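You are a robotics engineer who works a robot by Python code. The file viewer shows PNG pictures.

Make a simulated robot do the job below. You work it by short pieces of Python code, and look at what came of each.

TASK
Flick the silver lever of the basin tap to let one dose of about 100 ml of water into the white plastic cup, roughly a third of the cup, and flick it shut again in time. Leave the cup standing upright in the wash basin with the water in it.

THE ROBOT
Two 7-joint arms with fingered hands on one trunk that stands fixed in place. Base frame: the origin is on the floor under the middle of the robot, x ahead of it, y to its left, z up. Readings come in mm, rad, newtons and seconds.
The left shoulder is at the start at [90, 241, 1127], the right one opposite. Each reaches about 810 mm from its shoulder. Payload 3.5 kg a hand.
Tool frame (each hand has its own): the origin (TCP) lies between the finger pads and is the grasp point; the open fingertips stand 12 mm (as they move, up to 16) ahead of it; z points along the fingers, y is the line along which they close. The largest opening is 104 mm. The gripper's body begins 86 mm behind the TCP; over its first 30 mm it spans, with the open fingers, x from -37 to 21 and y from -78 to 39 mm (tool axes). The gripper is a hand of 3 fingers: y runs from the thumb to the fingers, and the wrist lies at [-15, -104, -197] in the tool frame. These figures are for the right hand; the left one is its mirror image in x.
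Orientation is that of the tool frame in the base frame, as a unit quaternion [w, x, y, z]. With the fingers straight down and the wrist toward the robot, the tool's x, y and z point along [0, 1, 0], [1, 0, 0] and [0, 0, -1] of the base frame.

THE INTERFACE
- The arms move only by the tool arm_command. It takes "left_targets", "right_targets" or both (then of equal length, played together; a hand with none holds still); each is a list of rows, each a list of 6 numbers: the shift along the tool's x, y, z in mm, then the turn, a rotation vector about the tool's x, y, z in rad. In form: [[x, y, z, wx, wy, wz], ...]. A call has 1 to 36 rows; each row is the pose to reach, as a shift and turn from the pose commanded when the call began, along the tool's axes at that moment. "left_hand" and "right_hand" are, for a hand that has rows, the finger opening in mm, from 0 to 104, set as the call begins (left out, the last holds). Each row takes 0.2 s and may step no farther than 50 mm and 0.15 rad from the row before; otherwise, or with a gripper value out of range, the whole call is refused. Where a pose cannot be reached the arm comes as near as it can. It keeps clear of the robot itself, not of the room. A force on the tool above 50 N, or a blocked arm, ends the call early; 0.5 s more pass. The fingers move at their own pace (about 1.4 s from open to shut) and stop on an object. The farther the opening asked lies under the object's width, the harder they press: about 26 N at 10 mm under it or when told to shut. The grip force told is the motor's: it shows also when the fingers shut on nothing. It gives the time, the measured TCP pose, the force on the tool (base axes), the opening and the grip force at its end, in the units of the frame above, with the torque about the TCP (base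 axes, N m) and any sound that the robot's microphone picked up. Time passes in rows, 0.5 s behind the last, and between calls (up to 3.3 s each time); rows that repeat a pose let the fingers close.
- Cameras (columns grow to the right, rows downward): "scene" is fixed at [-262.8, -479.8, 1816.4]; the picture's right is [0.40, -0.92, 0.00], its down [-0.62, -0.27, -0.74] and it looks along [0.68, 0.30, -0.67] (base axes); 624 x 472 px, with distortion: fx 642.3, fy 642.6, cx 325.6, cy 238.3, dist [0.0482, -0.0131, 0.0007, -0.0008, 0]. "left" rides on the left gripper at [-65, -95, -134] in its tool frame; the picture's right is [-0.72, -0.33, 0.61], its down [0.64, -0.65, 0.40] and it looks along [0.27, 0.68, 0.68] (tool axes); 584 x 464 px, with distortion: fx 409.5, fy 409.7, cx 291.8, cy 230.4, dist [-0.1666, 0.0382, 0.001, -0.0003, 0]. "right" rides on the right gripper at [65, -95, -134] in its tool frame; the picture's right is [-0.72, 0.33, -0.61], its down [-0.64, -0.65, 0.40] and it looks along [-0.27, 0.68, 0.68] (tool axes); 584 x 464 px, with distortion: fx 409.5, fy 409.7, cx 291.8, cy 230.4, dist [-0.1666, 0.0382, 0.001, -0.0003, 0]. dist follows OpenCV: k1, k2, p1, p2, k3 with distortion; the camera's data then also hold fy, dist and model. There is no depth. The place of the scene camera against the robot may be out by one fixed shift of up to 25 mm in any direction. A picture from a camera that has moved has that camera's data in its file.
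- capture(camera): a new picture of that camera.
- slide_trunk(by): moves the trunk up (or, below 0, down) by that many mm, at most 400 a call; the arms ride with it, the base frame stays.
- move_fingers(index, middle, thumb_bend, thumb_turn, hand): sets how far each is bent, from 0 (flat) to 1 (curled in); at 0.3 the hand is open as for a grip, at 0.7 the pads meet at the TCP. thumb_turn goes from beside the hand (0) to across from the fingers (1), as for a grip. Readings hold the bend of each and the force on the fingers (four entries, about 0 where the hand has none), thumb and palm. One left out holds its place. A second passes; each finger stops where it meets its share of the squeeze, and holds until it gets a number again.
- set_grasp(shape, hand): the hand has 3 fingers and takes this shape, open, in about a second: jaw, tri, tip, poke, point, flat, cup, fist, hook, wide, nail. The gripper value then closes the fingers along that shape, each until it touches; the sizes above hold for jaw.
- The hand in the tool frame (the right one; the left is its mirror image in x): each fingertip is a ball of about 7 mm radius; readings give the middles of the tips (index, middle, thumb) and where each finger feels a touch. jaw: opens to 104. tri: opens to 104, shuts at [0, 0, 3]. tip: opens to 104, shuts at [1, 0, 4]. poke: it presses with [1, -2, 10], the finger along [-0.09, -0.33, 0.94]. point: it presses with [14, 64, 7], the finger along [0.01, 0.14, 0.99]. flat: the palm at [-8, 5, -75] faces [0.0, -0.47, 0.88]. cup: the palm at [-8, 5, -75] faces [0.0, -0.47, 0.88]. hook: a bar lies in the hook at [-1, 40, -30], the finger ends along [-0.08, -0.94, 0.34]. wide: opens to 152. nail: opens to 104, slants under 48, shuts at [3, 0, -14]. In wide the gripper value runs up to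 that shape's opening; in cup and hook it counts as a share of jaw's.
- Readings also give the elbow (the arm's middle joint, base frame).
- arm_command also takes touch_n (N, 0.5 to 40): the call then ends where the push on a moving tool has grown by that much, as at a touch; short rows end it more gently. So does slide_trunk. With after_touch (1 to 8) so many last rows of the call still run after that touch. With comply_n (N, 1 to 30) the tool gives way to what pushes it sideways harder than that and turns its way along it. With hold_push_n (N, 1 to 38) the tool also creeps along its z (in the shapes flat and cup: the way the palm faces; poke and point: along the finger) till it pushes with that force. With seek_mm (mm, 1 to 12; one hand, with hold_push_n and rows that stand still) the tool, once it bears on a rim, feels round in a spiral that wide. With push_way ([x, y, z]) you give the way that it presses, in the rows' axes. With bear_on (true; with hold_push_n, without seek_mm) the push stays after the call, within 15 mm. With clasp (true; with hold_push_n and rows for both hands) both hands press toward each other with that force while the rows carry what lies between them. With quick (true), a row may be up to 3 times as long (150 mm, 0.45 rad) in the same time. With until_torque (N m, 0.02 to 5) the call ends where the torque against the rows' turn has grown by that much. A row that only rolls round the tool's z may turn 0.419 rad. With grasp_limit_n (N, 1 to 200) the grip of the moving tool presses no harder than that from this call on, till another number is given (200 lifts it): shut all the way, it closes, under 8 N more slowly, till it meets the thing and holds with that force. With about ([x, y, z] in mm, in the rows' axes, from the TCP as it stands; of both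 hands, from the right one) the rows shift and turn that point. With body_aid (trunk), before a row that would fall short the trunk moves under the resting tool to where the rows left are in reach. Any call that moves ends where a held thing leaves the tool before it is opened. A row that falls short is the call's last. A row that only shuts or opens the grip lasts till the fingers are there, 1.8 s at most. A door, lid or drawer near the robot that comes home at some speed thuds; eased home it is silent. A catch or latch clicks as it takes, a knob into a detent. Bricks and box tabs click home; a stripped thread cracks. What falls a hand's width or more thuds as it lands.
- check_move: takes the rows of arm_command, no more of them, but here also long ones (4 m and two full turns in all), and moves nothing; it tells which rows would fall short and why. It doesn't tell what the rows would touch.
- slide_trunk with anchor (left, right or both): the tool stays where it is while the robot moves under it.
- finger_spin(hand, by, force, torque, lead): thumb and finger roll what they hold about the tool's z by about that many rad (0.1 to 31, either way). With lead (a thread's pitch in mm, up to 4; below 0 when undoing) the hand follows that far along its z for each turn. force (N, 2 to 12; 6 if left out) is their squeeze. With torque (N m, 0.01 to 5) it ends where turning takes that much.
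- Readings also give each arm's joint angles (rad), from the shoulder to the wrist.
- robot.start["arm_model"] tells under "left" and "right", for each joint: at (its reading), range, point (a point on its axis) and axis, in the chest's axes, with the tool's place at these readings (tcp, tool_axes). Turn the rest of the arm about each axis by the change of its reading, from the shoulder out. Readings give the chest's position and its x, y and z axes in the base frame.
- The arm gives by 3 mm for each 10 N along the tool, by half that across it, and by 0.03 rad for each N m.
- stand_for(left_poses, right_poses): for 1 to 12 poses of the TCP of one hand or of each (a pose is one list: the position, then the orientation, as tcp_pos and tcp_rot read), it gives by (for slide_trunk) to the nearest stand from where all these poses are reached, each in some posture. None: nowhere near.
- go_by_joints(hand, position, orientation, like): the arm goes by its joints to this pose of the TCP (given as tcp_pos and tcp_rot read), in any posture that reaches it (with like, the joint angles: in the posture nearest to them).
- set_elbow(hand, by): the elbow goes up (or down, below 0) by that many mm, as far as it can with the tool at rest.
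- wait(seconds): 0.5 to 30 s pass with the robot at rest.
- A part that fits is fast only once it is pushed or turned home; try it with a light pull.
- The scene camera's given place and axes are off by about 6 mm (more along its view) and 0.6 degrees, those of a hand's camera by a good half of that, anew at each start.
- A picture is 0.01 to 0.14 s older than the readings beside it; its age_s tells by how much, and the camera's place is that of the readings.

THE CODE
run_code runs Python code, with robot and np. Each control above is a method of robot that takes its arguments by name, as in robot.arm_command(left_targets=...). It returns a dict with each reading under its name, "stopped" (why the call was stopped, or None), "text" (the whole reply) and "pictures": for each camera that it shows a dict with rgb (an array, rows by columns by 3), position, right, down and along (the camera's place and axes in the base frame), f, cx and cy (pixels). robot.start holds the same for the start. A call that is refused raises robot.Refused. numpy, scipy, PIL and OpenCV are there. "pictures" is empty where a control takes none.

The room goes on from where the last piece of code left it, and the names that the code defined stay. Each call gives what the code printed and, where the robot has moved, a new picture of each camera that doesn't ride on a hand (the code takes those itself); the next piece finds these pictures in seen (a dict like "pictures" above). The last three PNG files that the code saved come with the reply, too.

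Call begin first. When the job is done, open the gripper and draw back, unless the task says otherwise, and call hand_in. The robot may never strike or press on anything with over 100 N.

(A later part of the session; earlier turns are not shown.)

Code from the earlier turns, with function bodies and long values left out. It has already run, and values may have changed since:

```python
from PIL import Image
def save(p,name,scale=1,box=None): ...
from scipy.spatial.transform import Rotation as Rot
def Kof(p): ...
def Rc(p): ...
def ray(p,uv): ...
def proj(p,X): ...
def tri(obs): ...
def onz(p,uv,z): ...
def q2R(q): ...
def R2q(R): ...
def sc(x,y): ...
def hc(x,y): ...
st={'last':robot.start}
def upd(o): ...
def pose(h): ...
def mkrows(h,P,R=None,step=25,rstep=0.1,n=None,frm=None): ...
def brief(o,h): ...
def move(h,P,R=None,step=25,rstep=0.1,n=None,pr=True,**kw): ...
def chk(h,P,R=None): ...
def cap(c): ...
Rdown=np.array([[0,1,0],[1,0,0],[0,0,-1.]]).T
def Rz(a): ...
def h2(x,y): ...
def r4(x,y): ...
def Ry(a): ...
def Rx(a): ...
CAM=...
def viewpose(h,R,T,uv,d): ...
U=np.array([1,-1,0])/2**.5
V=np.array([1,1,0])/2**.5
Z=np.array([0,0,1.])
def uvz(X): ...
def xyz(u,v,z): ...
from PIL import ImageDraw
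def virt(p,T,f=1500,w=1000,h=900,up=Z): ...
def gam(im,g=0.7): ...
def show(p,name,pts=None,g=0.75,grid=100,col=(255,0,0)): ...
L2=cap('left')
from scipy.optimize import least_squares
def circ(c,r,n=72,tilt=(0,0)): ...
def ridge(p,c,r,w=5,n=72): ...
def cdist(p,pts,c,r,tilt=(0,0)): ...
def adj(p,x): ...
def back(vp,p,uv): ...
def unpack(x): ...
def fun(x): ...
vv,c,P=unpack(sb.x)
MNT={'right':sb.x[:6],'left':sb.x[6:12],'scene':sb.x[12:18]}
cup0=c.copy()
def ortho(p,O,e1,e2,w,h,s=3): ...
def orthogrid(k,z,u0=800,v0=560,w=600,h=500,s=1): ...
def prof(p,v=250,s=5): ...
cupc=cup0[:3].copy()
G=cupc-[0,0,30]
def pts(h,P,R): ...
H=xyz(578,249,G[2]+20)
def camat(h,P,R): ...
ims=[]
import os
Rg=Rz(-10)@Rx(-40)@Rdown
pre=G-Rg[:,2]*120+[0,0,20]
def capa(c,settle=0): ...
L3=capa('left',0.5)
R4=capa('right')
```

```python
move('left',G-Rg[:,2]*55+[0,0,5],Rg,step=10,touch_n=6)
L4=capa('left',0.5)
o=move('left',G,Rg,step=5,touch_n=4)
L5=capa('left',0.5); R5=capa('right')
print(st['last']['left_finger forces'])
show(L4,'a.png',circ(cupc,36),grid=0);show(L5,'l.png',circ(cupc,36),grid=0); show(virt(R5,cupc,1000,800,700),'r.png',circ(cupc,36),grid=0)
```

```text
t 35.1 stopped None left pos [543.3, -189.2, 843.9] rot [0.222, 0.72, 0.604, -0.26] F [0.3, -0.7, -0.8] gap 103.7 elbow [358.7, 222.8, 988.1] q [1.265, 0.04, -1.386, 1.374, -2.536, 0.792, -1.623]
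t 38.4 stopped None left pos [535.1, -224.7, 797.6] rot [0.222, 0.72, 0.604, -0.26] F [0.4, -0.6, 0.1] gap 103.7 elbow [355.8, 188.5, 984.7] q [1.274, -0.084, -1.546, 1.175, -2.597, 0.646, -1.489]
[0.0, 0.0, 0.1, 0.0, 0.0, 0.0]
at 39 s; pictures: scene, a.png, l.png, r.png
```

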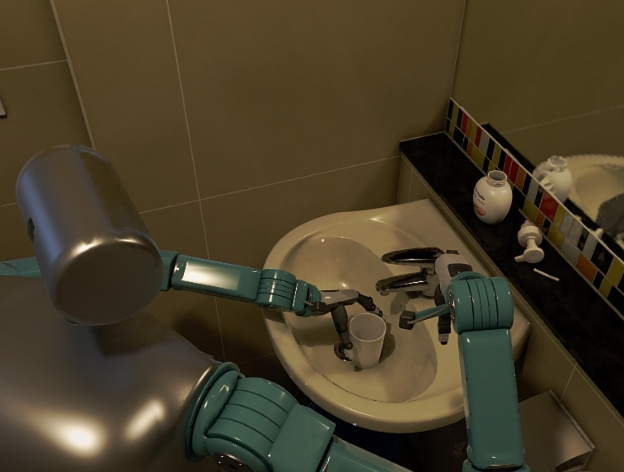

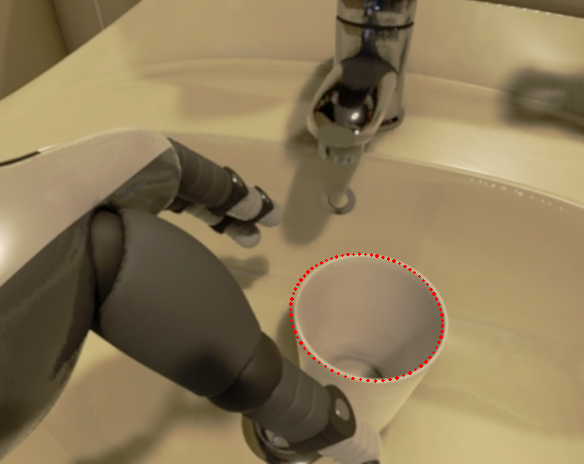

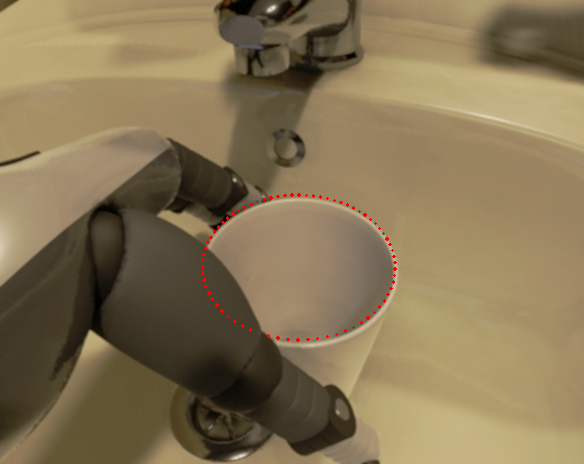

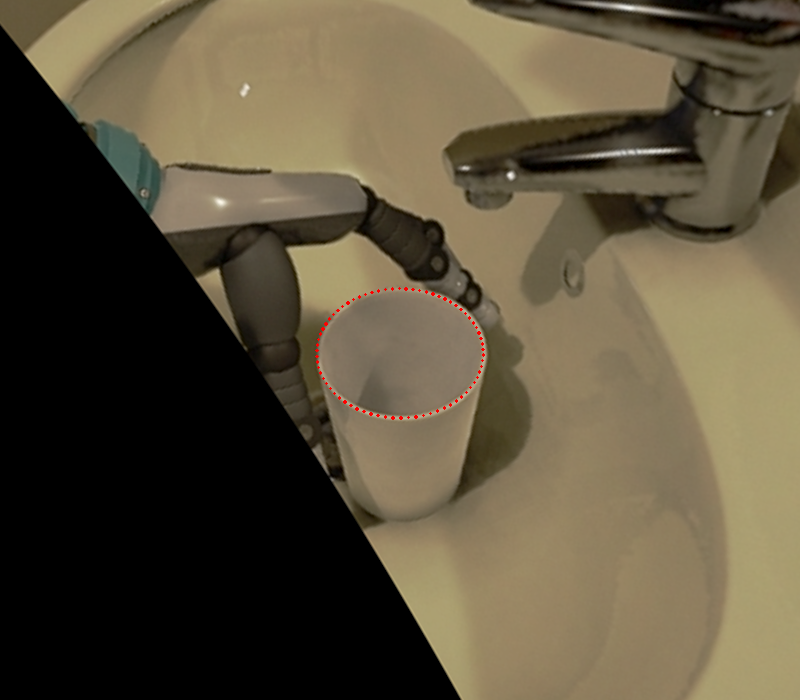

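```python
zero=[0,0,0,0,0,0]
o=upd(robot.arm_command(left_targets=[zero]*3,left_hand=82)); print(o['left_finger_gap'],o['left_finger forces'],o['left_fingertips'])
o=upd(robot.arm_command(left_targets=[zero]*10,left_hand=0,grasp_limit_n=7.5)); print(o['text'])
L6=capa('left',0.5); R6=capa('right')
show(virt(L6,cupc,700,800,700),'l.png',circ(cupc,36),grid=0); show(virt(R6,cupc,1000,800,700),'r.png',circ(cupc,36),grid=0)
```

```text
82.1 [0.1, 0.0, 0.0, 0.0, 0.1, 0.0] [[-6.1, 47.9, 3.7], [11.2, 49.4, 4.2], [-0.1, -48.7, 3.3]]
t: 43.1
left_tcp_pos: [534.8, -224.8, 797.8]
left_tcp_rot: [0.222, 0.72, 0.604, -0.26]
left_ft_force: [-0.8, -0.1, 0.3]
left_mean force: [0.21, 0.07, -0.16]
left_torque: [0.02, 0.01, -0.01]
left_finger_gap: 62.9
left_grip_force: 7.7
left_shape: jaw
left_bend: [0.46, 0.47, 0.46, 0.99]
left_finger forces: [4.4, 2.5, 0.0, 0.0, 6.6, 0.0]
left_fingertips: [[-5.7, 38.3, 4.1], [11.2, 36.7, 3.8], [0.0, -39.9, 2.4]]
left_touch: [[-6.1, 33.9, 2.1], [9.9, 32.1, 3.7], [-0.3, -34.8, 1.1]]
left_joint angles: [1.274, -0.084, -1.545, 1.175, -2.597, 0.646, -1.487]
left_elbow: [355.8, 188.5, 984.7]
right_tcp_pos: [440.6, -377.5, 1060.3]
right_tcp_rot: [0.075, 0.569, 0.812, 0.109]
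right_ft_force: [0.3, -0.3, -0.5]
right_mean force: [0.09, -0.07, -0.08]
right_torque: [0.0, 0.0, 0.01]
right_finger_gap: 104.0
right_grip_force: 0.1
right_shape: jaw
right_bend: [0.3, 0.3, 0.3, 0.97]
right_finger forces: [0.1, 0.0, 0.0, 0.0, 0.1, 0.0]
right_fingertips: [[6.1, 57.6, 3.0], [-10.2, 59.5, 4.8], [0.5, -58.6, 1.0]]
right_joint angles: [0.298, 1.143, 0.597, 2.225, 1.452, -1.48, 0.15]
right_elbow: [126.4, -525.0, 1021.5]
left joints allow a turn about the tool's z of: [1.222, -0.873]
trunk travel left (down, up): [-225.0, 529.0]
chest position: [69.8, 0.1, 1131.6]
chest axes: [[0.9809, 0.0, -0.1948], [0.0, 1.0, 0.0], [0.1948, 0.0, 0.9809]]
at 44 s; pictures: scene, l.png, r.png
```

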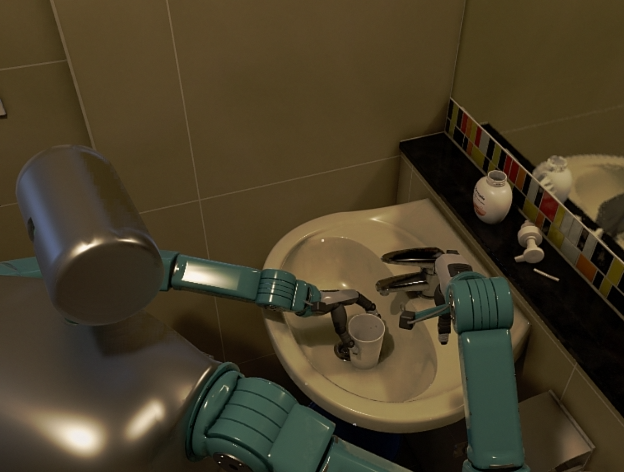

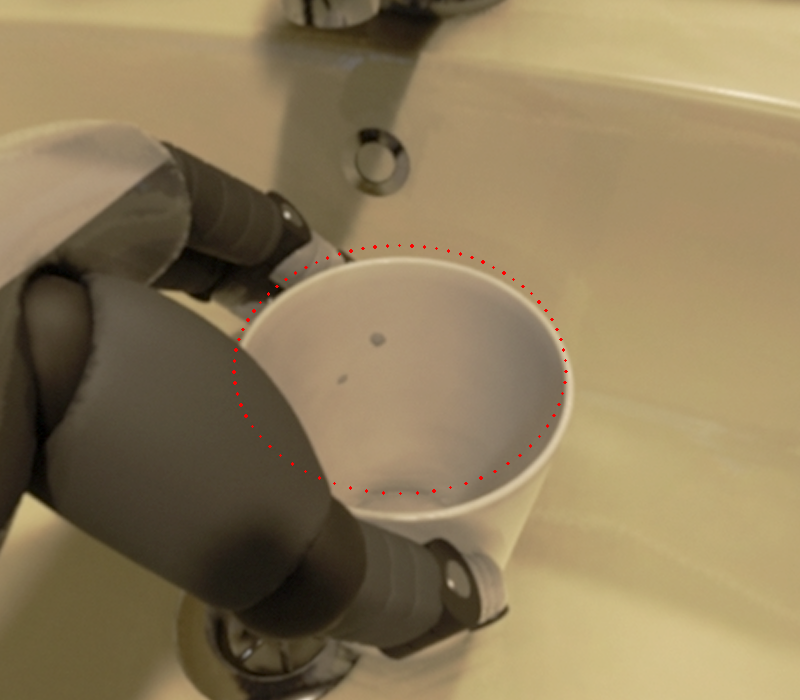

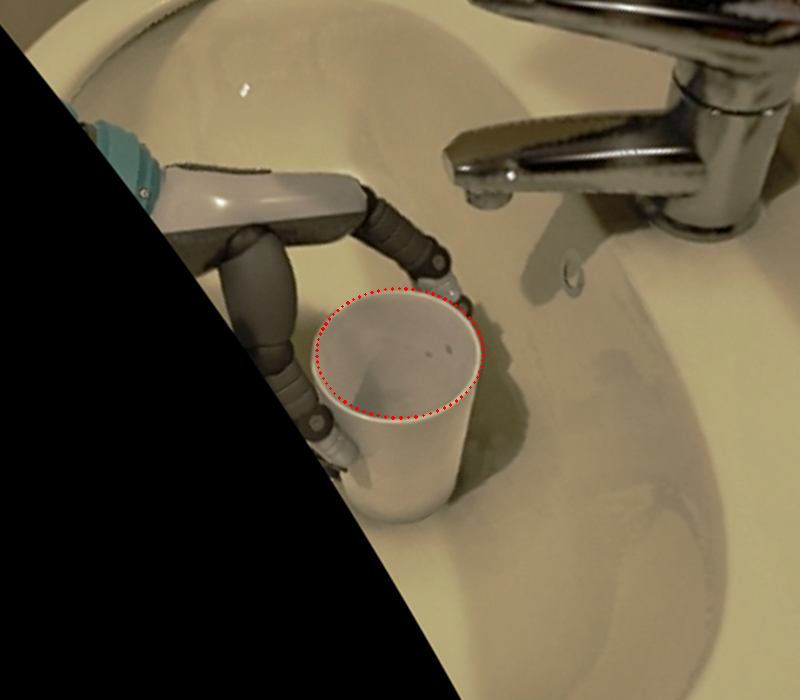

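```python
Pg,Rg_=pose('left')
o=move('left',Pg+[0,0,20],Rg_,step=4)
print(o['left_finger forces'],o['left_touch'])
L7=capa('left',1); R7=capa('right'); S7=capa('scene')
def fitcup(ps,c0,r=35.9,w=6,tilt=True):
    x=np.r_[c0,0,0]
    for it,ww in enumerate([w,3]):
        rps=[ridge(p,x[:3],r,w=ww*(1.6 if np.linalg.norm(p['position']-x[:3])<220 else 1)) for p in ps]
        f=lambda y: np.r_[np.concatenate([cdist(p,q,y[:3],r,y[3:5]) for p,q in zip(ps,rps)]),y[3:5]/(0.1 if tilt else 1e-4)]
        s_=least_squares(f,x,loss='cauchy',f_scale=0.5,x_scale=[1,1,1,.02,.02]); x=s_.x
    print('cup',x[:3],uvz(x[:3]),'tilt deg',np.degrees(x[3:5]),'res',np.median(abs(s_.fun)),[len(q) for q in rps])
    return x
cf=fitcup([L7,R7],cupc+[-2,0,18])
show(virt(L7,cf[:3],700,800,700),'l.png',circ(cf[:3],35.9,72,cf[3:]),grid=0); show(virt(R7,cf[:3],1000,800,700),'r.png',np.r_[circ(cf[:3],35.9,72,cf[3:]),circ(cf[:3]-[0,0,98],28.5)],grid=0)
```

```text
t 45.2 stopped None left pos [533.9, -224.1, 817.5] rot [0.222, 0.72, 0.604, -0.26] F [1.3, -0.6, -0.3] gap 62.6 elbow [357.5, 191.6, 994.8] q [1.307, -0.072, -1.532, 1.223, -2.571, 0.689, -1.485]
[4.1, 2.5, 0.0, 0.0, 6.5, 0.1] [[-4.2, 34.6, 3.0], [9.7, 32.1, 4.1], [0.6, -35.5, 1.3]]
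cup [ 532.937 -222.467  847.418] [534.151 219.535 847.418] tilt deg [-0.657  1.477] res 0.3113831865570147 [56, 72]
at 46 s; pictures: scene, l.png, r.png
```

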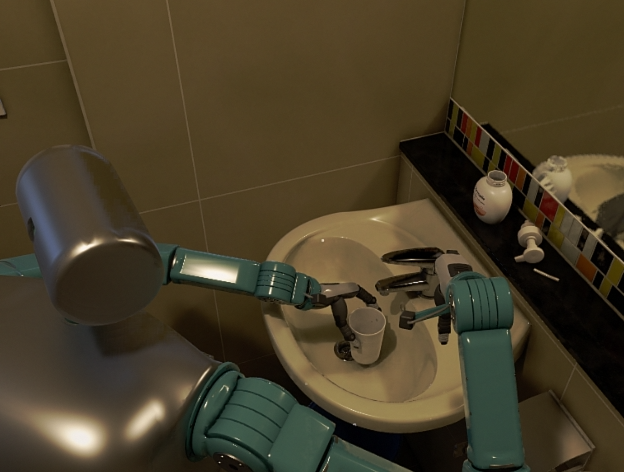

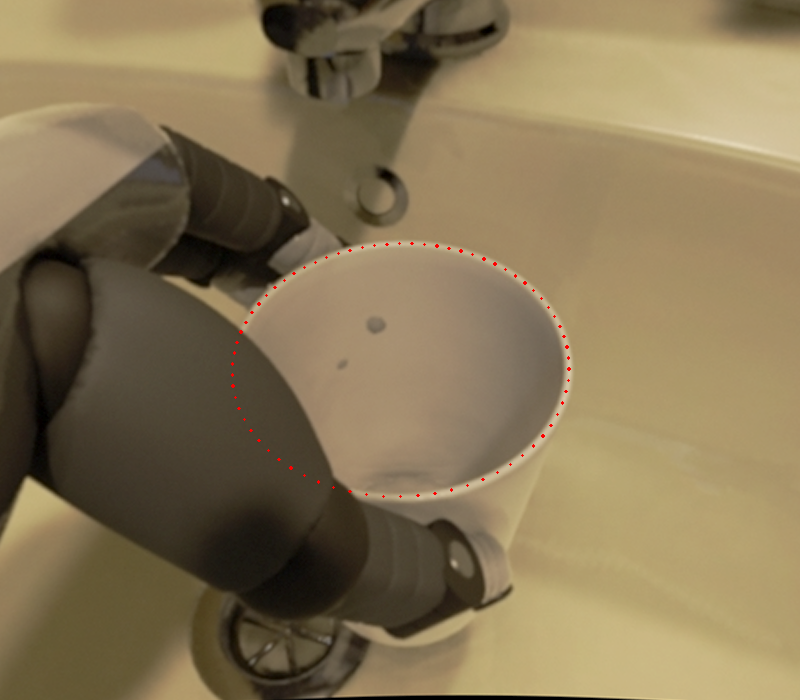

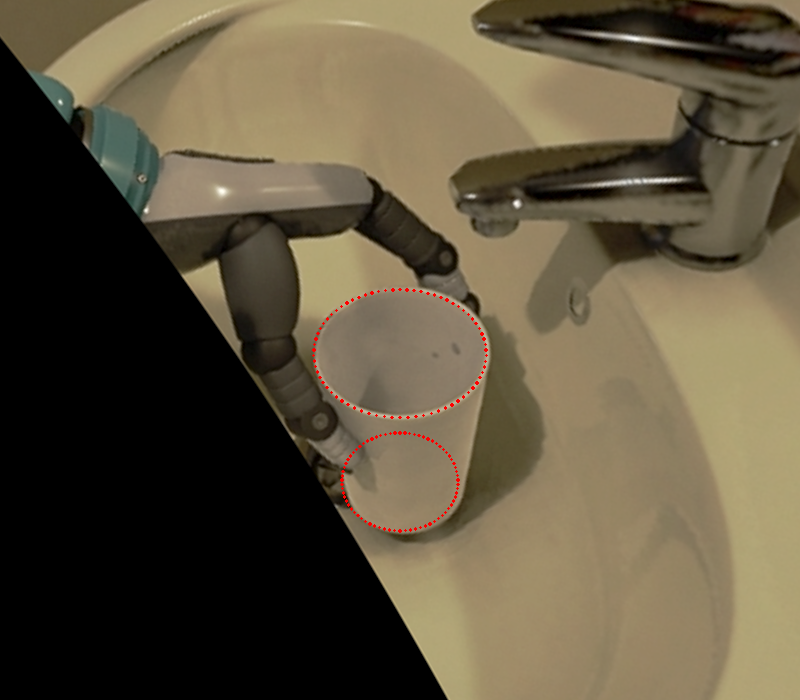

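```python
P1,_=pose('left'); off=cf[:3]-P1; print(off)
o=move('left',xyz(562,236,847)-off,Rg_,step=4,touch_n=3)
L8=capa('left',0.5); R8=capa('right')
cf2=fitcup([L8,R8],pose('left')[0]+off)
show(L8,'l.png',grid=0); show(virt(R8,cf2[:3]+[0,0,20],1300,900,800),'r.png',np.r_[circ(cf2[:3],35.9,72,cf2[3:]),[xyz(583,248.5,z) for z in range(760,880,5)]],grid=0)
```

```text
[-1.163  1.633 29.918]
t 48.6 stopped None left pos [566.7, -232.8, 817.4] rot [0.222, 0.72, 0.604, -0.26] F [0.6, 0.3, 0.2] gap 63.2 elbow [360.7, 167.6, 1010.1] q [1.349, -0.154, -1.546, 1.005, -2.417, 0.583, -1.623]
cup [ 562.36  -229.17   847.978] [559.696 235.601 847.978] tilt deg [0.646 1.43 ] res 0.4467680275180189 [50, 72]
at 49 s; pictures: scene, l.png, r.png
```

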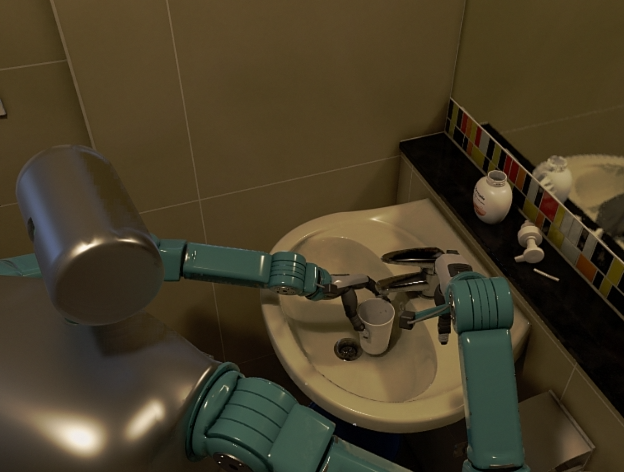

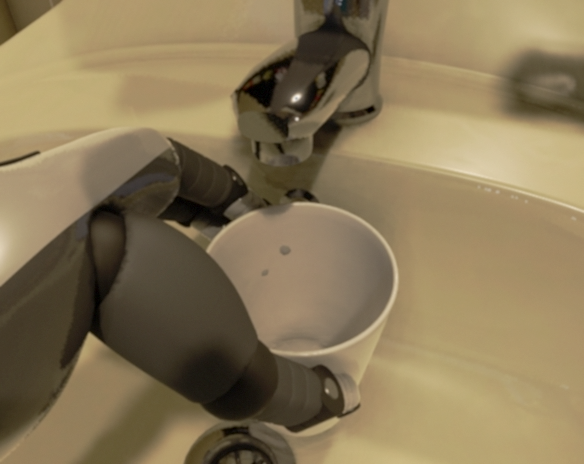

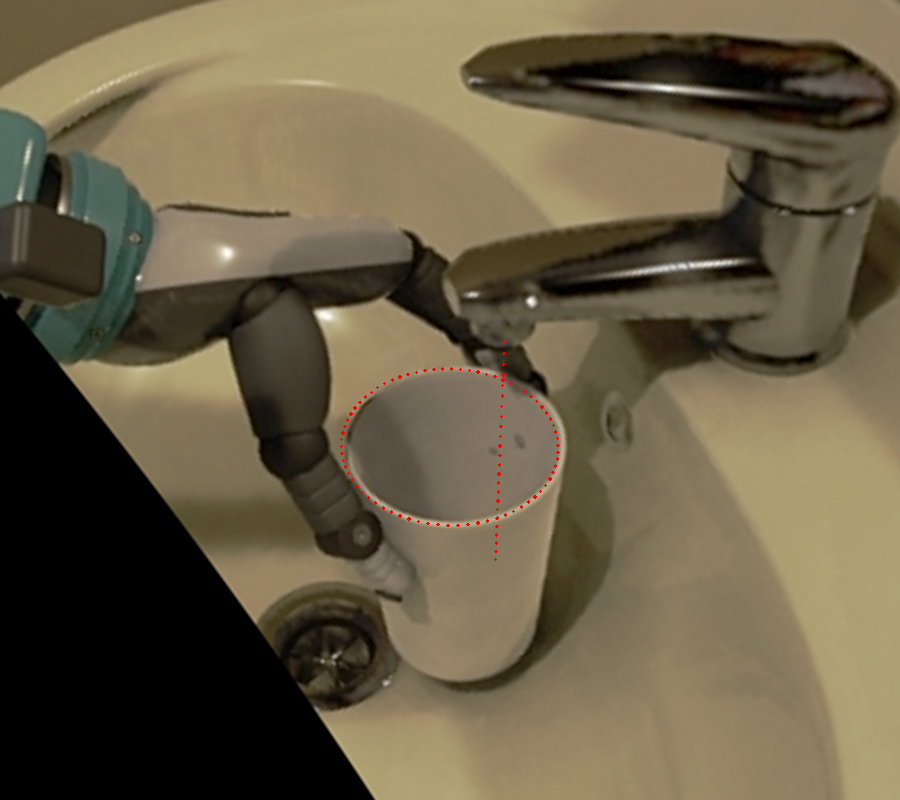

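```python
VR8=virt(R8,cf2[:3]+[0,0,20],1300,900,800)
for n,o_ in [('knuckle',[(VR8,(408,235)),(L8,(168,141))]),('thumbroot',[(VR8,(265,290)),(L8,(108,208))]),('aer',[(VR8,(503,330)),(L8,(283,155))])]:
    X_,e=tri(o_); print(n,uvz(X_),e)
ims=[]
for p in [L3,L4,L5,L7,L8,R8,vv['R1'],vv['R2']]:
    vp=virt(p,xyz(583,248.5,885),np.linalg.norm(p['position']-xyz(583,248.5,885))*6,330,330)
    vp['rgb']=gam(vp['rgb'],0.8); show(vp,'t.png',circ(xyz(583,248.5,880),10,24),grid=0); ims.append(np.array(Image.open('t.png')))
os.remove('t.png')
Image.fromarray(np.vstack([np.hstack(ims[:4]),np.hstack(ims[4:])])).save('a.png')
```

```text
knuckle [560.868 280.253 896.159] [4.125 4.125]
thumbroot [508.494 256.477 912.578] [0.82 0.82]
aer [581.763 247.319 880.156] [1.147 1.147]
at 49 s; pictures: a.png
```

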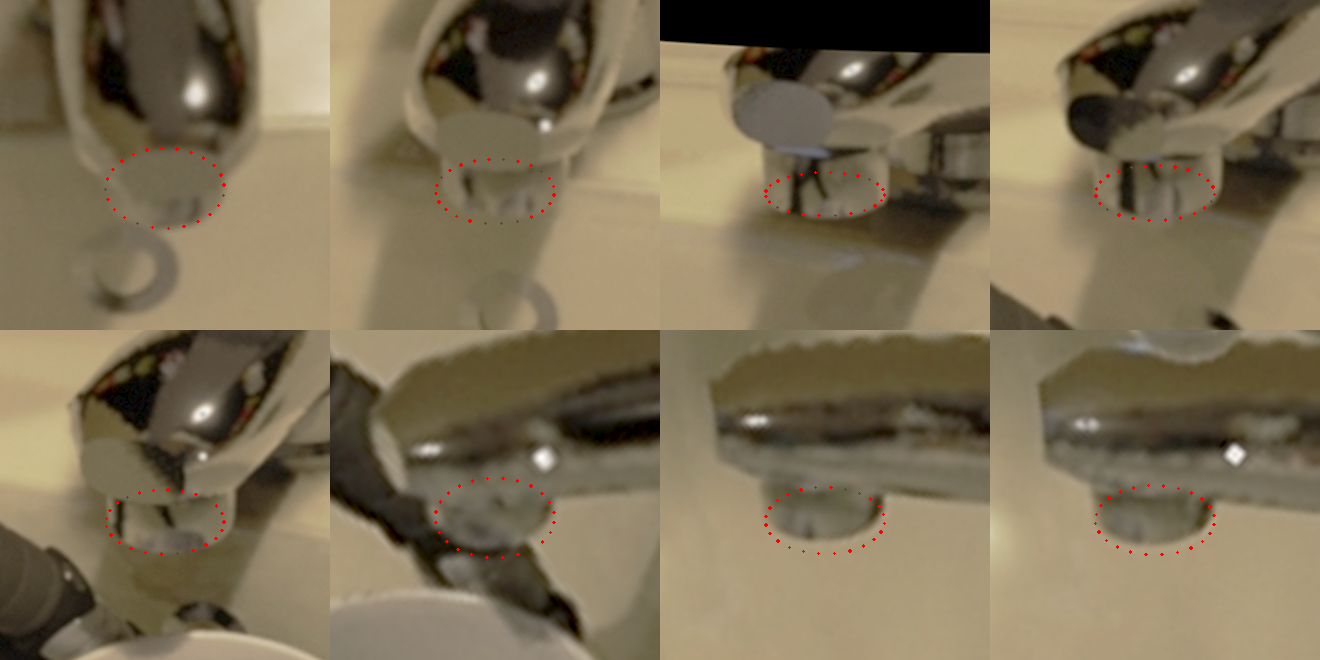

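```python
Pn,_=pose('left')
o=move('left',xyz(579,247,854)-off,Rg_,step=4,touch_n=3)
L9=capa('left',1); R9=capa('right')
print(st['last']['left_finger forces'],st['last']['left_mean force'],uvz(pose('left')[0]+off))
cf3=fitcup([L9,R9],pose('left')[0]+off)
line=np.array([xyz(582.5,248,z) for z in range(760,880,5)])
show(virt(L9,cf3[:3],700,800,700),'l.png',np.r_[circ(cf3[:3],35.9,72,cf3[3:]),line],grid=0); show(virt(R9,cf3[:3]+[0,0,20],1300,900,800),'r.png',np.r_[circ(cf3[:3],35.9,72,cf3[3:]),line],grid=0)
```

```text
t 50.7 stopped None left pos [584.4, -235.6, 823.9] rot [0.222, 0.72, 0.604, -0.26] F [0.5, 1.0, -0.3] gap 63.2 elbow [360.4, 152.9, 1019.4] q [1.382, -0.206, -1.548, 0.876, -2.286, 0.536, -1.744]
[4.0, 2.6, 0.0, 0.1, 6.4, 0.1] [0.2, -0.37, -0.43] [577.78  246.9   853.518]
cup [ 582.811 -233.312  853.338] [577.087 247.133 853.338] tilt deg [-0.762  0.774] res 0.23571474985709506 [49, 70]
at 52 s; pictures: scene, l.png, r.png
```

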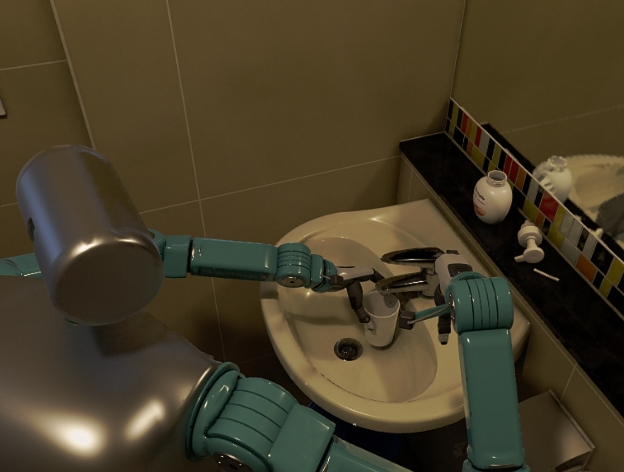

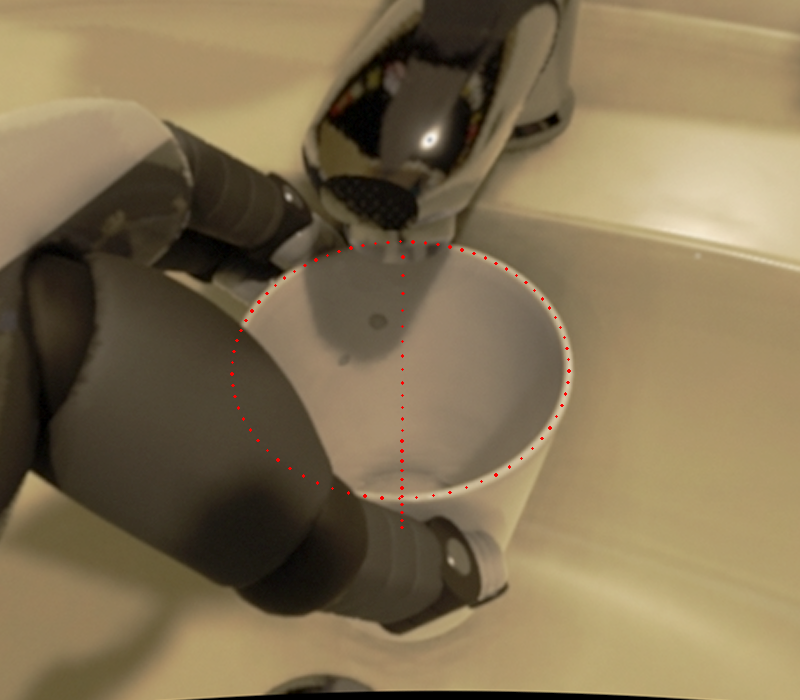

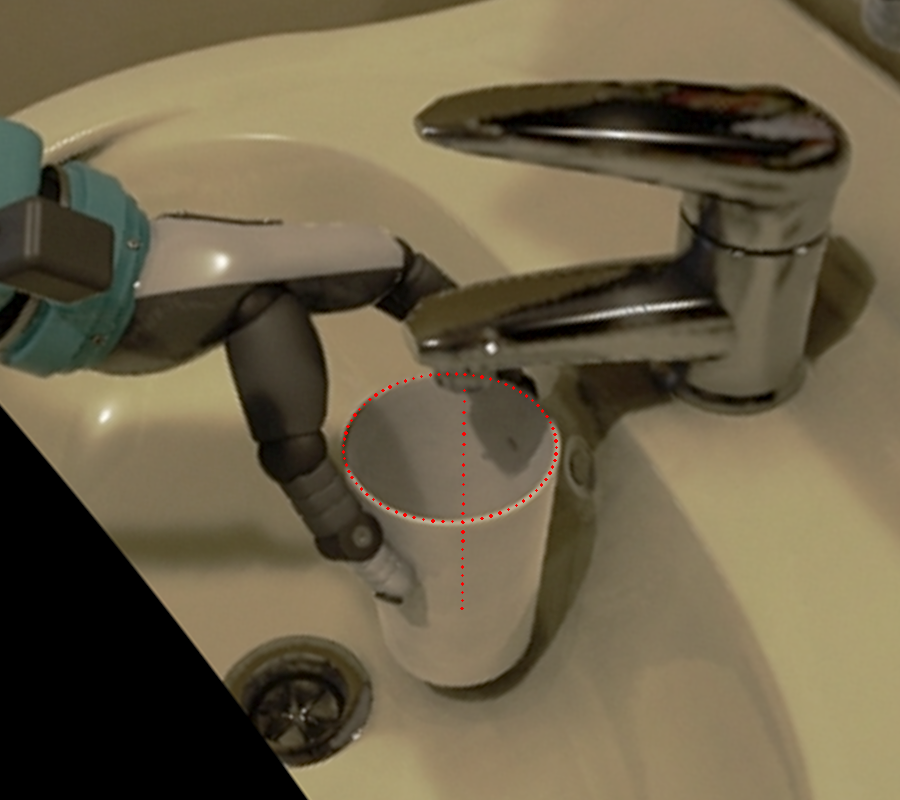

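```python
def Rax(ax,deg): return Rot.from_rotvec(np.array(ax)*np.radians(deg)).as_matrix()
Rv=Rz(45)@Rdown
Rlev=Rax(V,12)@Rax(U,5)@Rv
print('x',uvz(Rlev[:,0]),'y',uvz(Rlev[:,1]),'z',uvz(Rlev[:,2]))
LG=xyz(598,249,968)
hov=LG-Rlev[:,2]*70
pts('right',LG,Rlev)
chk('right',hov,Rlev); chk('right',LG,Rlev)
e1=(-U*np.cos(np.radians(14))+Z*np.sin(np.radians(14)))
ims=[]
for p in [vv['L1'],L3,vv['R0'],vv['L2']]:
    O=xyz(569,249,976)-e1*150+V*40
    im=Image.fromarray(gam(ortho(p,O,-V,e1,80,170,4))); d=ImageDraw.Draw(im)
    for a in range(0,171,10):
        for b in range(0,81,10): d.ellipse([b*4-1,a*4-1,b*4+1,a*4+1],fill=(255,0,0))
        d.text((2,a*4),str(150-a),fill=(0,255,255))
    ims.append(np.array(im))
Image.fromarray(np.hstack(ims)).save('a.png')
```

```text
x [-0.978 -0.     0.208] y [0.018 0.996 0.085] z [-0.207  0.087 -0.974]
wrist [ 652.  128. 1148.]; cam [ 560.  143. 1104.]; thumb [596. 189. 961.]; fing [599. 309. 971.]; palmtop [ 592.  242. 1057.]; bodylow [ 657.  161. 1067.]; bodylow2 [ 653.  280. 1047.]; 
every row is in reach
right fingertips at the last pose, as now bent (base frame): [[641.0, -217.0, 1038.0], [654.0, -228.0, 1034.0], [562.0, -302.0, 1028.0]]
every row is in reach
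right fingertips at the last pose, as now bent (base frame): [[635.0, -203.0, 970.0], [648.0, -213.0, 965.0], [556.0, -288.0, 960.0]]
at 52 s; pictures: scene, a.png
```

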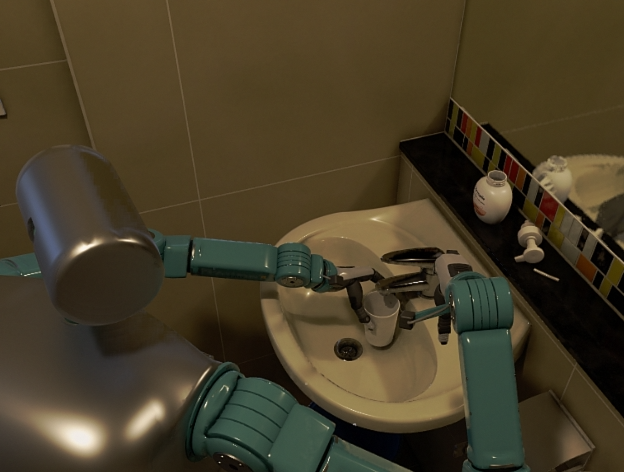

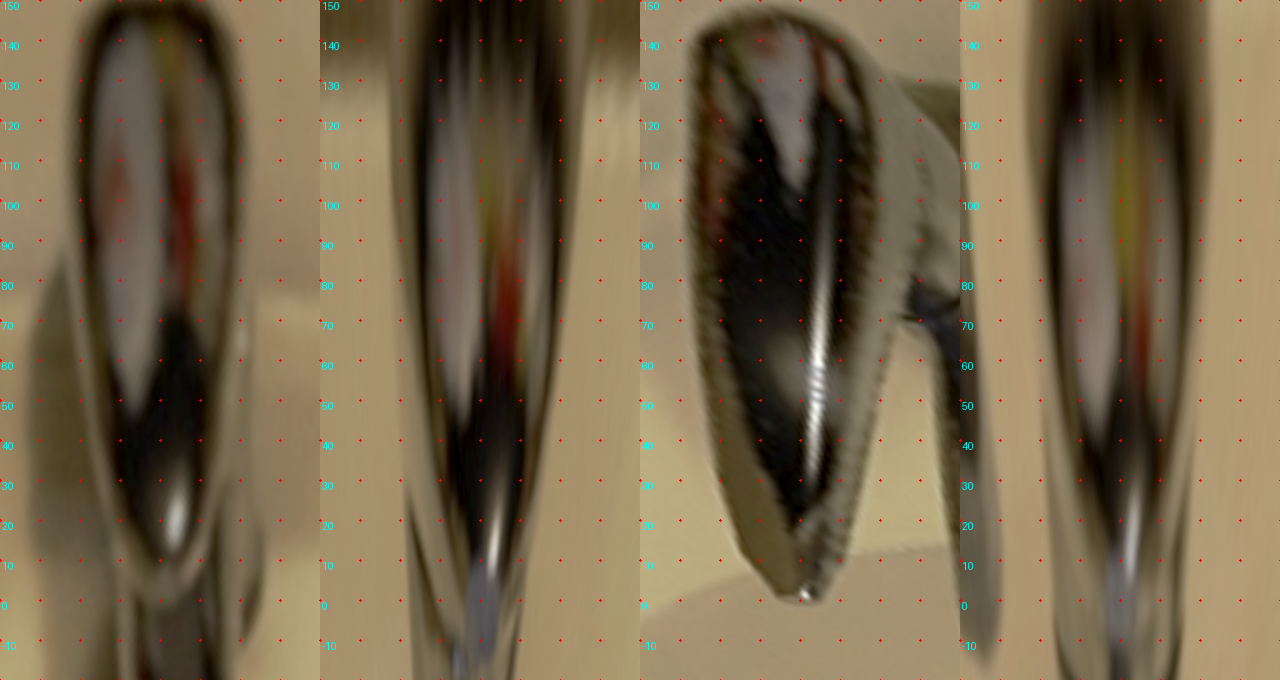

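```python
LG=xyz(598,249.3,970)
hov=LG-Rlev[:,2]*60
o=move('right',hov,Rlev,step=15,rstep=0.06,right_hand=62)
o=move('right',hov,Rlev,n=2)
R10=capa('right',0.5); L10=capa('left'); brief(st['last'],'left')
cl=np.array([xyz(569,249.3,976)-e1*a for a in range(0,121,10)])
show(R10,'t.png',cl,grid=0); Image.open('t.png').resize((1168,928),Image.LANCZOS).save('r.png'); os.remove('t.png')
show(L10,'l.png',grid=0)
```

```text
t 54.8 stopped None right pos [604.0, -258.6, 1026.2] rot [-0.082, 0.383, 0.917, 0.077] F [0.9, -0.3, 1.1] gap 62.2 elbow [323.5, -423.1, 1059.0] q [1.388, 0.7, -0.553, 1.312, 1.48, -1.574, -0.278]
t 55.5 stopped None right pos [604.0, -260.7, 1028.3] rot [-0.077, 0.387, 0.915, 0.081] F [0.0, 0.7, -0.4] gap 62.2 elbow [322.7, -425.0, 1059.3] q [1.384, 0.707, -0.548, 1.325, 1.477, -1.566, -0.269]
t 56.0 stopped None left pos [584.3, -235.6, 823.6] rot [0.222, 0.72, 0.604, -0.26] F [0.3, -0.7, -0.6] gap 60.9 elbow [358.8, 151.0, 1018.3] q [1.381, -0.206, -1.548, 0.876, -2.288, 0.536, -1.742]
at 56 s; pictures: scene, r.png, l.png
```

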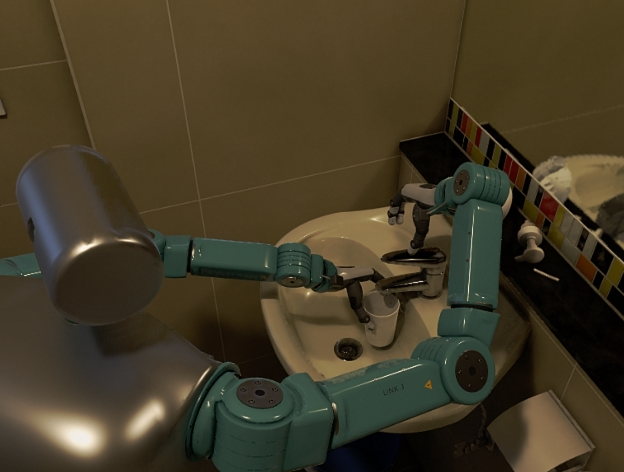

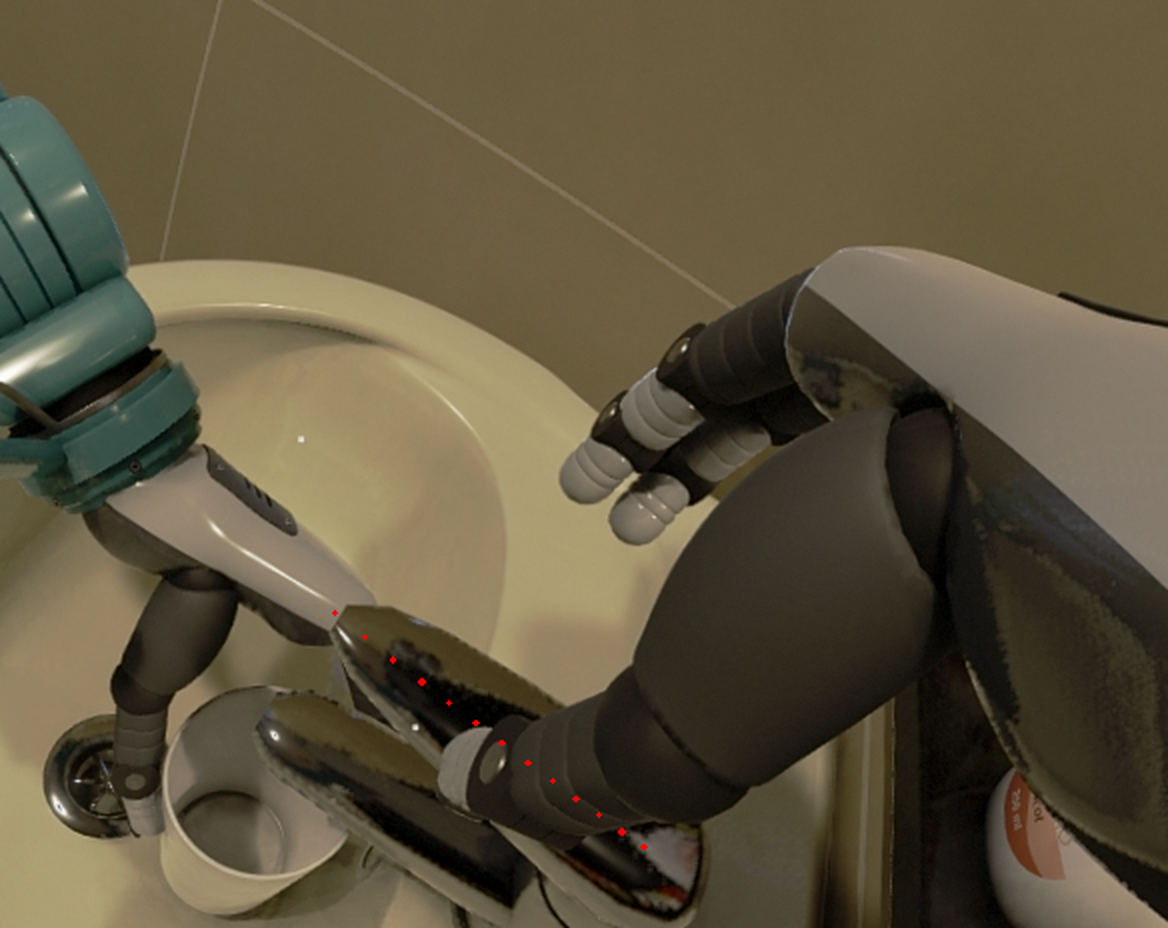

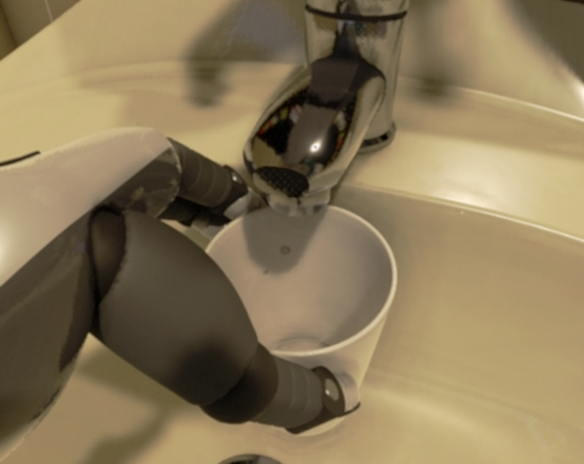

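```python
o=upd(robot.wait(seconds=30)); print(o['text'])
L11=capa('left')
Image.fromarray(np.hstack([L9['rgb'],L11['rgb']])[150:460]).save('a.png')
```

```text
t: 86.0
left_tcp_pos: [584.3, -235.6, 823.6]
left_tcp_rot: [0.222, 0.72, 0.604, -0.26]
left_ft_force: [0.1, -0.6, -0.8]
left_mean force: [0.02, 0.04, -0.41]
left_torque: [0.0, 0.0, -0.01]
left_finger_gap: 61.4
left_grip_force: 7.3
left_shape: jaw
left_bend: [0.46, 0.47, 0.47, 0.99]
left_finger forces: [4.3, 2.6, 0.1, 0.1, 6.6, 0.0]
left_fingertips: [[-5.7, 38.3, 4.1], [10.5, 36.9, 4.3], [-0.8, -37.7, 3.5]]
left_touch: [[-5.2, 34.1, 2.0], [10.0, 32.3, 4.8], [-0.6, -34.7, 1.4]]
left_joint angles: [1.381, -0.206, -1.548, 0.876, -2.288, 0.536, -1.742]
left_elbow: [358.8, 151.0, 1018.3]
right_tcp_pos: [603.9, -260.7, 1028.3]
right_tcp_rot: [-0.077, 0.387, 0.915, 0.081]
right_ft_force: [-0.2, 0.4, -0.3]
right_mean force: [-0.03, -0.01, 0.03]
right_torque: [0.02, 0.0, 0.0]
right_finger_gap: 62.2
right_grip_force: 0.1
right_shape: jaw
right_bend: [0.46, 0.46, 0.46, 0.99]
right_finger forces: [0.0, 0.0, 0.0, 0.1, 0.0, 0.1]
right_fingertips: [[6.0, 37.9, 3.6], [-10.6, 37.7, 3.6], [-0.1, -39.0, 2.4]]
right_joint angles: [1.384, 0.707, -0.548, 1.325, 1.477, -1.566, -0.269]
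right_elbow: [322.7, -425.0, 1059.3]
trunk travel left (down, up): [-225.0, 529.0]
chest position: [69.8, 0.1, 1131.6]
chest axes: [[0.9809, 0.0, -0.1948], [0.0, 1.0, 0.0], [0.1948, 0.0, 0.9809]]
at 86 s; pictures: scene, a.png
```

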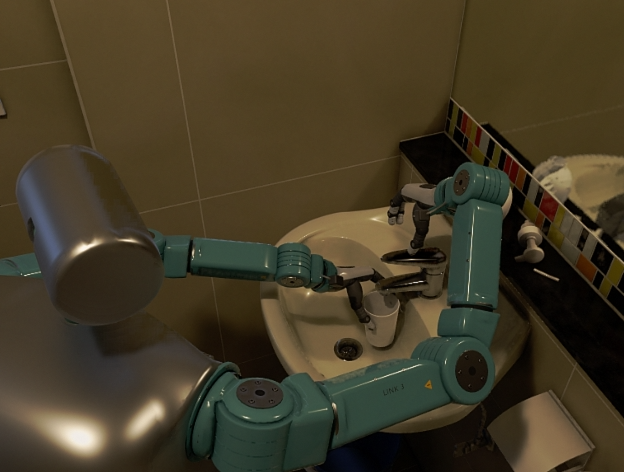

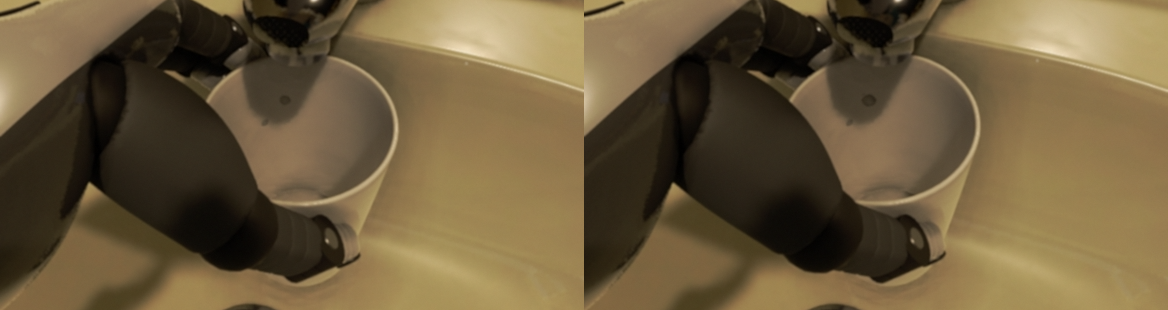

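```python
LG=xyz(599,249,970)
o=move('right',LG,Rlev,step=5,touch_n=4)
o=upd(robot.wait(seconds=1)); print(uvz(pose('right')[0]),o['right_finger forces'],o['left_tcp_pos'])
R11=capa('right'); L12=capa('left'); S12=capa('scene')
Pr,Rr=pose('right'); tips=np.array([Pr+Rr@np.array(t) for t in o['right_fingertips']]); print(uvz(tips))
show(virt(R11,LG,900,900,700),'r.png',np.r_[cl,tips],grid=0)
show(virt(S12,LG,5000,900,700),'s.png',np.r_[cl,tips],grid=0)
show(L12,'l.png',grid=0)
```

```text
t 88.8 stopped None right pos [599.3, -246.4, 972.3] rot [-0.078, 0.383, 0.917, 0.081] F [0.2, 0.2, -0.2] gap 62.2 elbow [307.1, -428.6, 1025.4] q [1.232, 0.717, -0.546, 1.408, 1.452, -1.463, -0.284]
[597.929 249.467 972.3  ] [0.0, 0.0, 0.1, 0.0, 0.0, 0.1] [584.3, -235.6, 823.6]
[[591.892 287.516 973.386]
 [608.137 287.375 969.965]
 [596.948 210.842 966.478]]
at 90 s; pictures: scene, r.png, s.png, l.png
```

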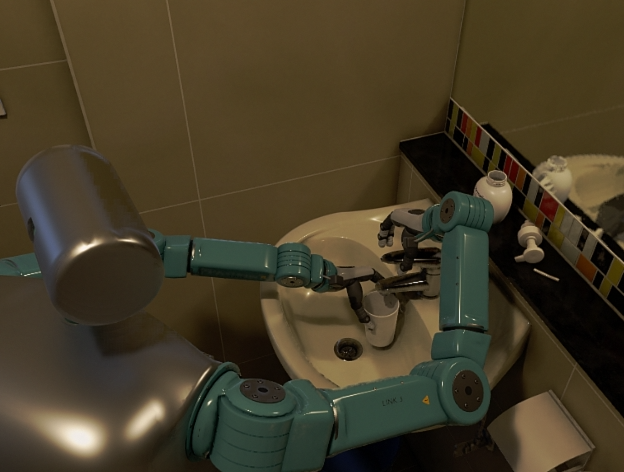

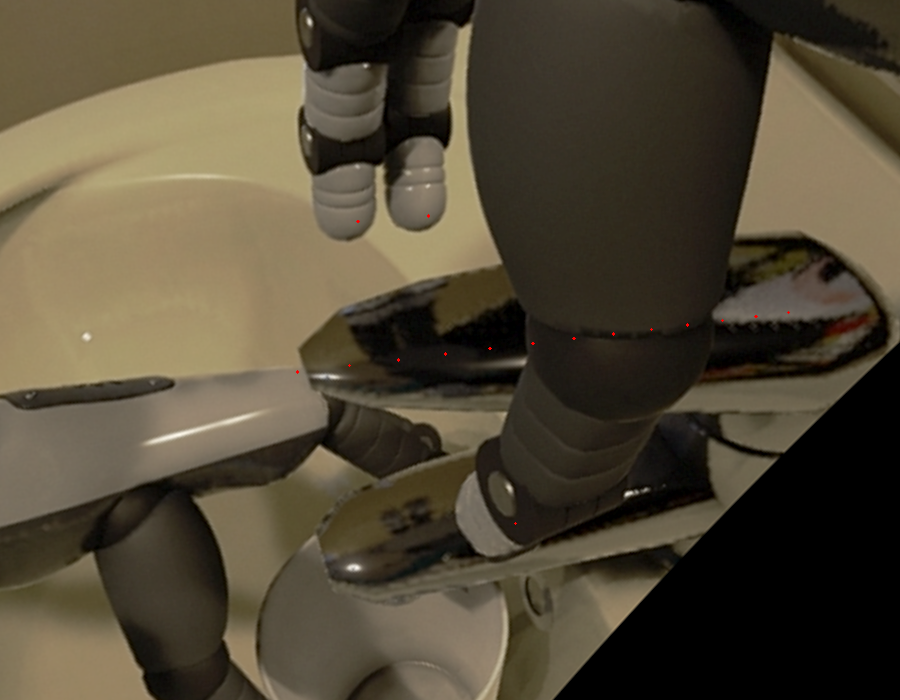

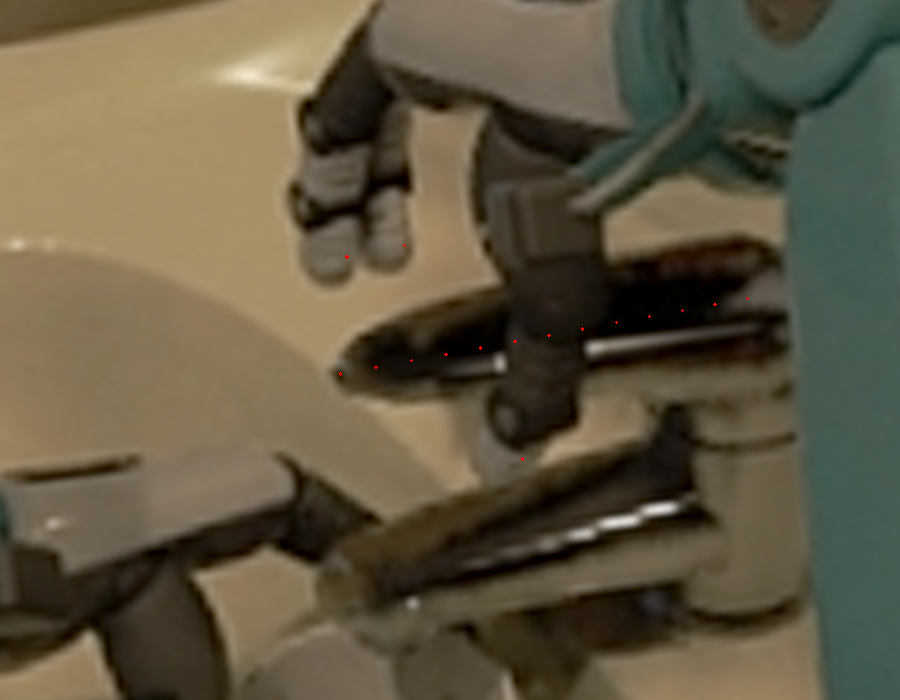

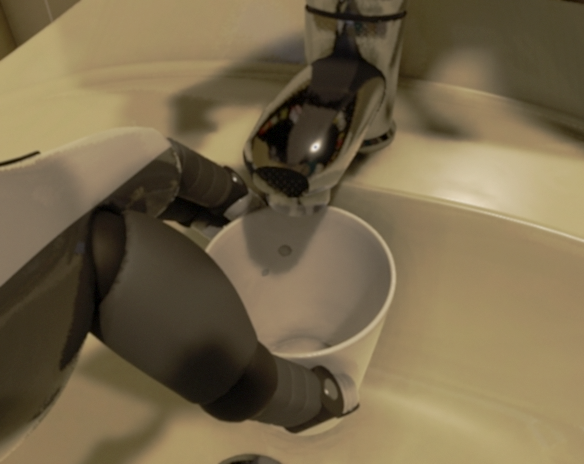

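```python
def avgcap(c,n=6):
    ps=[capa(c) for _ in range(n)]; p=dict(ps[0]); p['f32']=np.mean([q['rgb'].astype(np.float32) for q in ps],0); p['rgb']=p['f32'].round().astype(np.uint8); return p
La=avgcap('left'); Ra_=avgcap('right')
print(np.std(La['f32']-capa('left')['rgb']),np.std(Ra_['f32']-capa('right')['rgb']))
cf4=fitcup([La,Ra_],cf3[:3])
def stretch(im,lo=None,hi=None):
    im=im.astype(float); lo=np.percentile(im,2) if lo is None else lo; hi=np.percentile(im,99) if hi is None else hi
    return np.clip((im-lo)/(hi-lo)*255,0,255).astype(np.uint8)
ims=[]
for p,f in [(Ra_,2200),(R10,2600)]:
    vp=virt(p,cf4[:3]-[0,0,45],f,700,800); vp['rgb']=stretch(vp['rgb'])
    show(vp,'t.png',np.r_[circ(cf4[:3],35.9,36,cf4[3:]),circ(cf4[:3]-[0,0,95],27.5,36)],g=1); ims.append(np.array(Image.open('t.png')))
Image.fromarray(np.hstack(ims)).save('a.png'); os.remove('t.png')
vp=virt(La,cf4[:3]-[0,0,20],1300,900,800); vp['rgb']=stretch(vp['rgb']); show(vp,'l.png',np.r_[circ(cf4[:3],35.9,36,cf4[3:]),circ(cf4[:3]-[0,0,95],27.5,36)],g=1)
```

```text
1.1303439 2.4868796
cup [ 582.719 -231.718  853.862] [575.894 248.196 853.862] tilt deg [-2.712  1.831] res 0.6865445698705058 [49, 59]
at 90 s; pictures: a.png, l.png
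```

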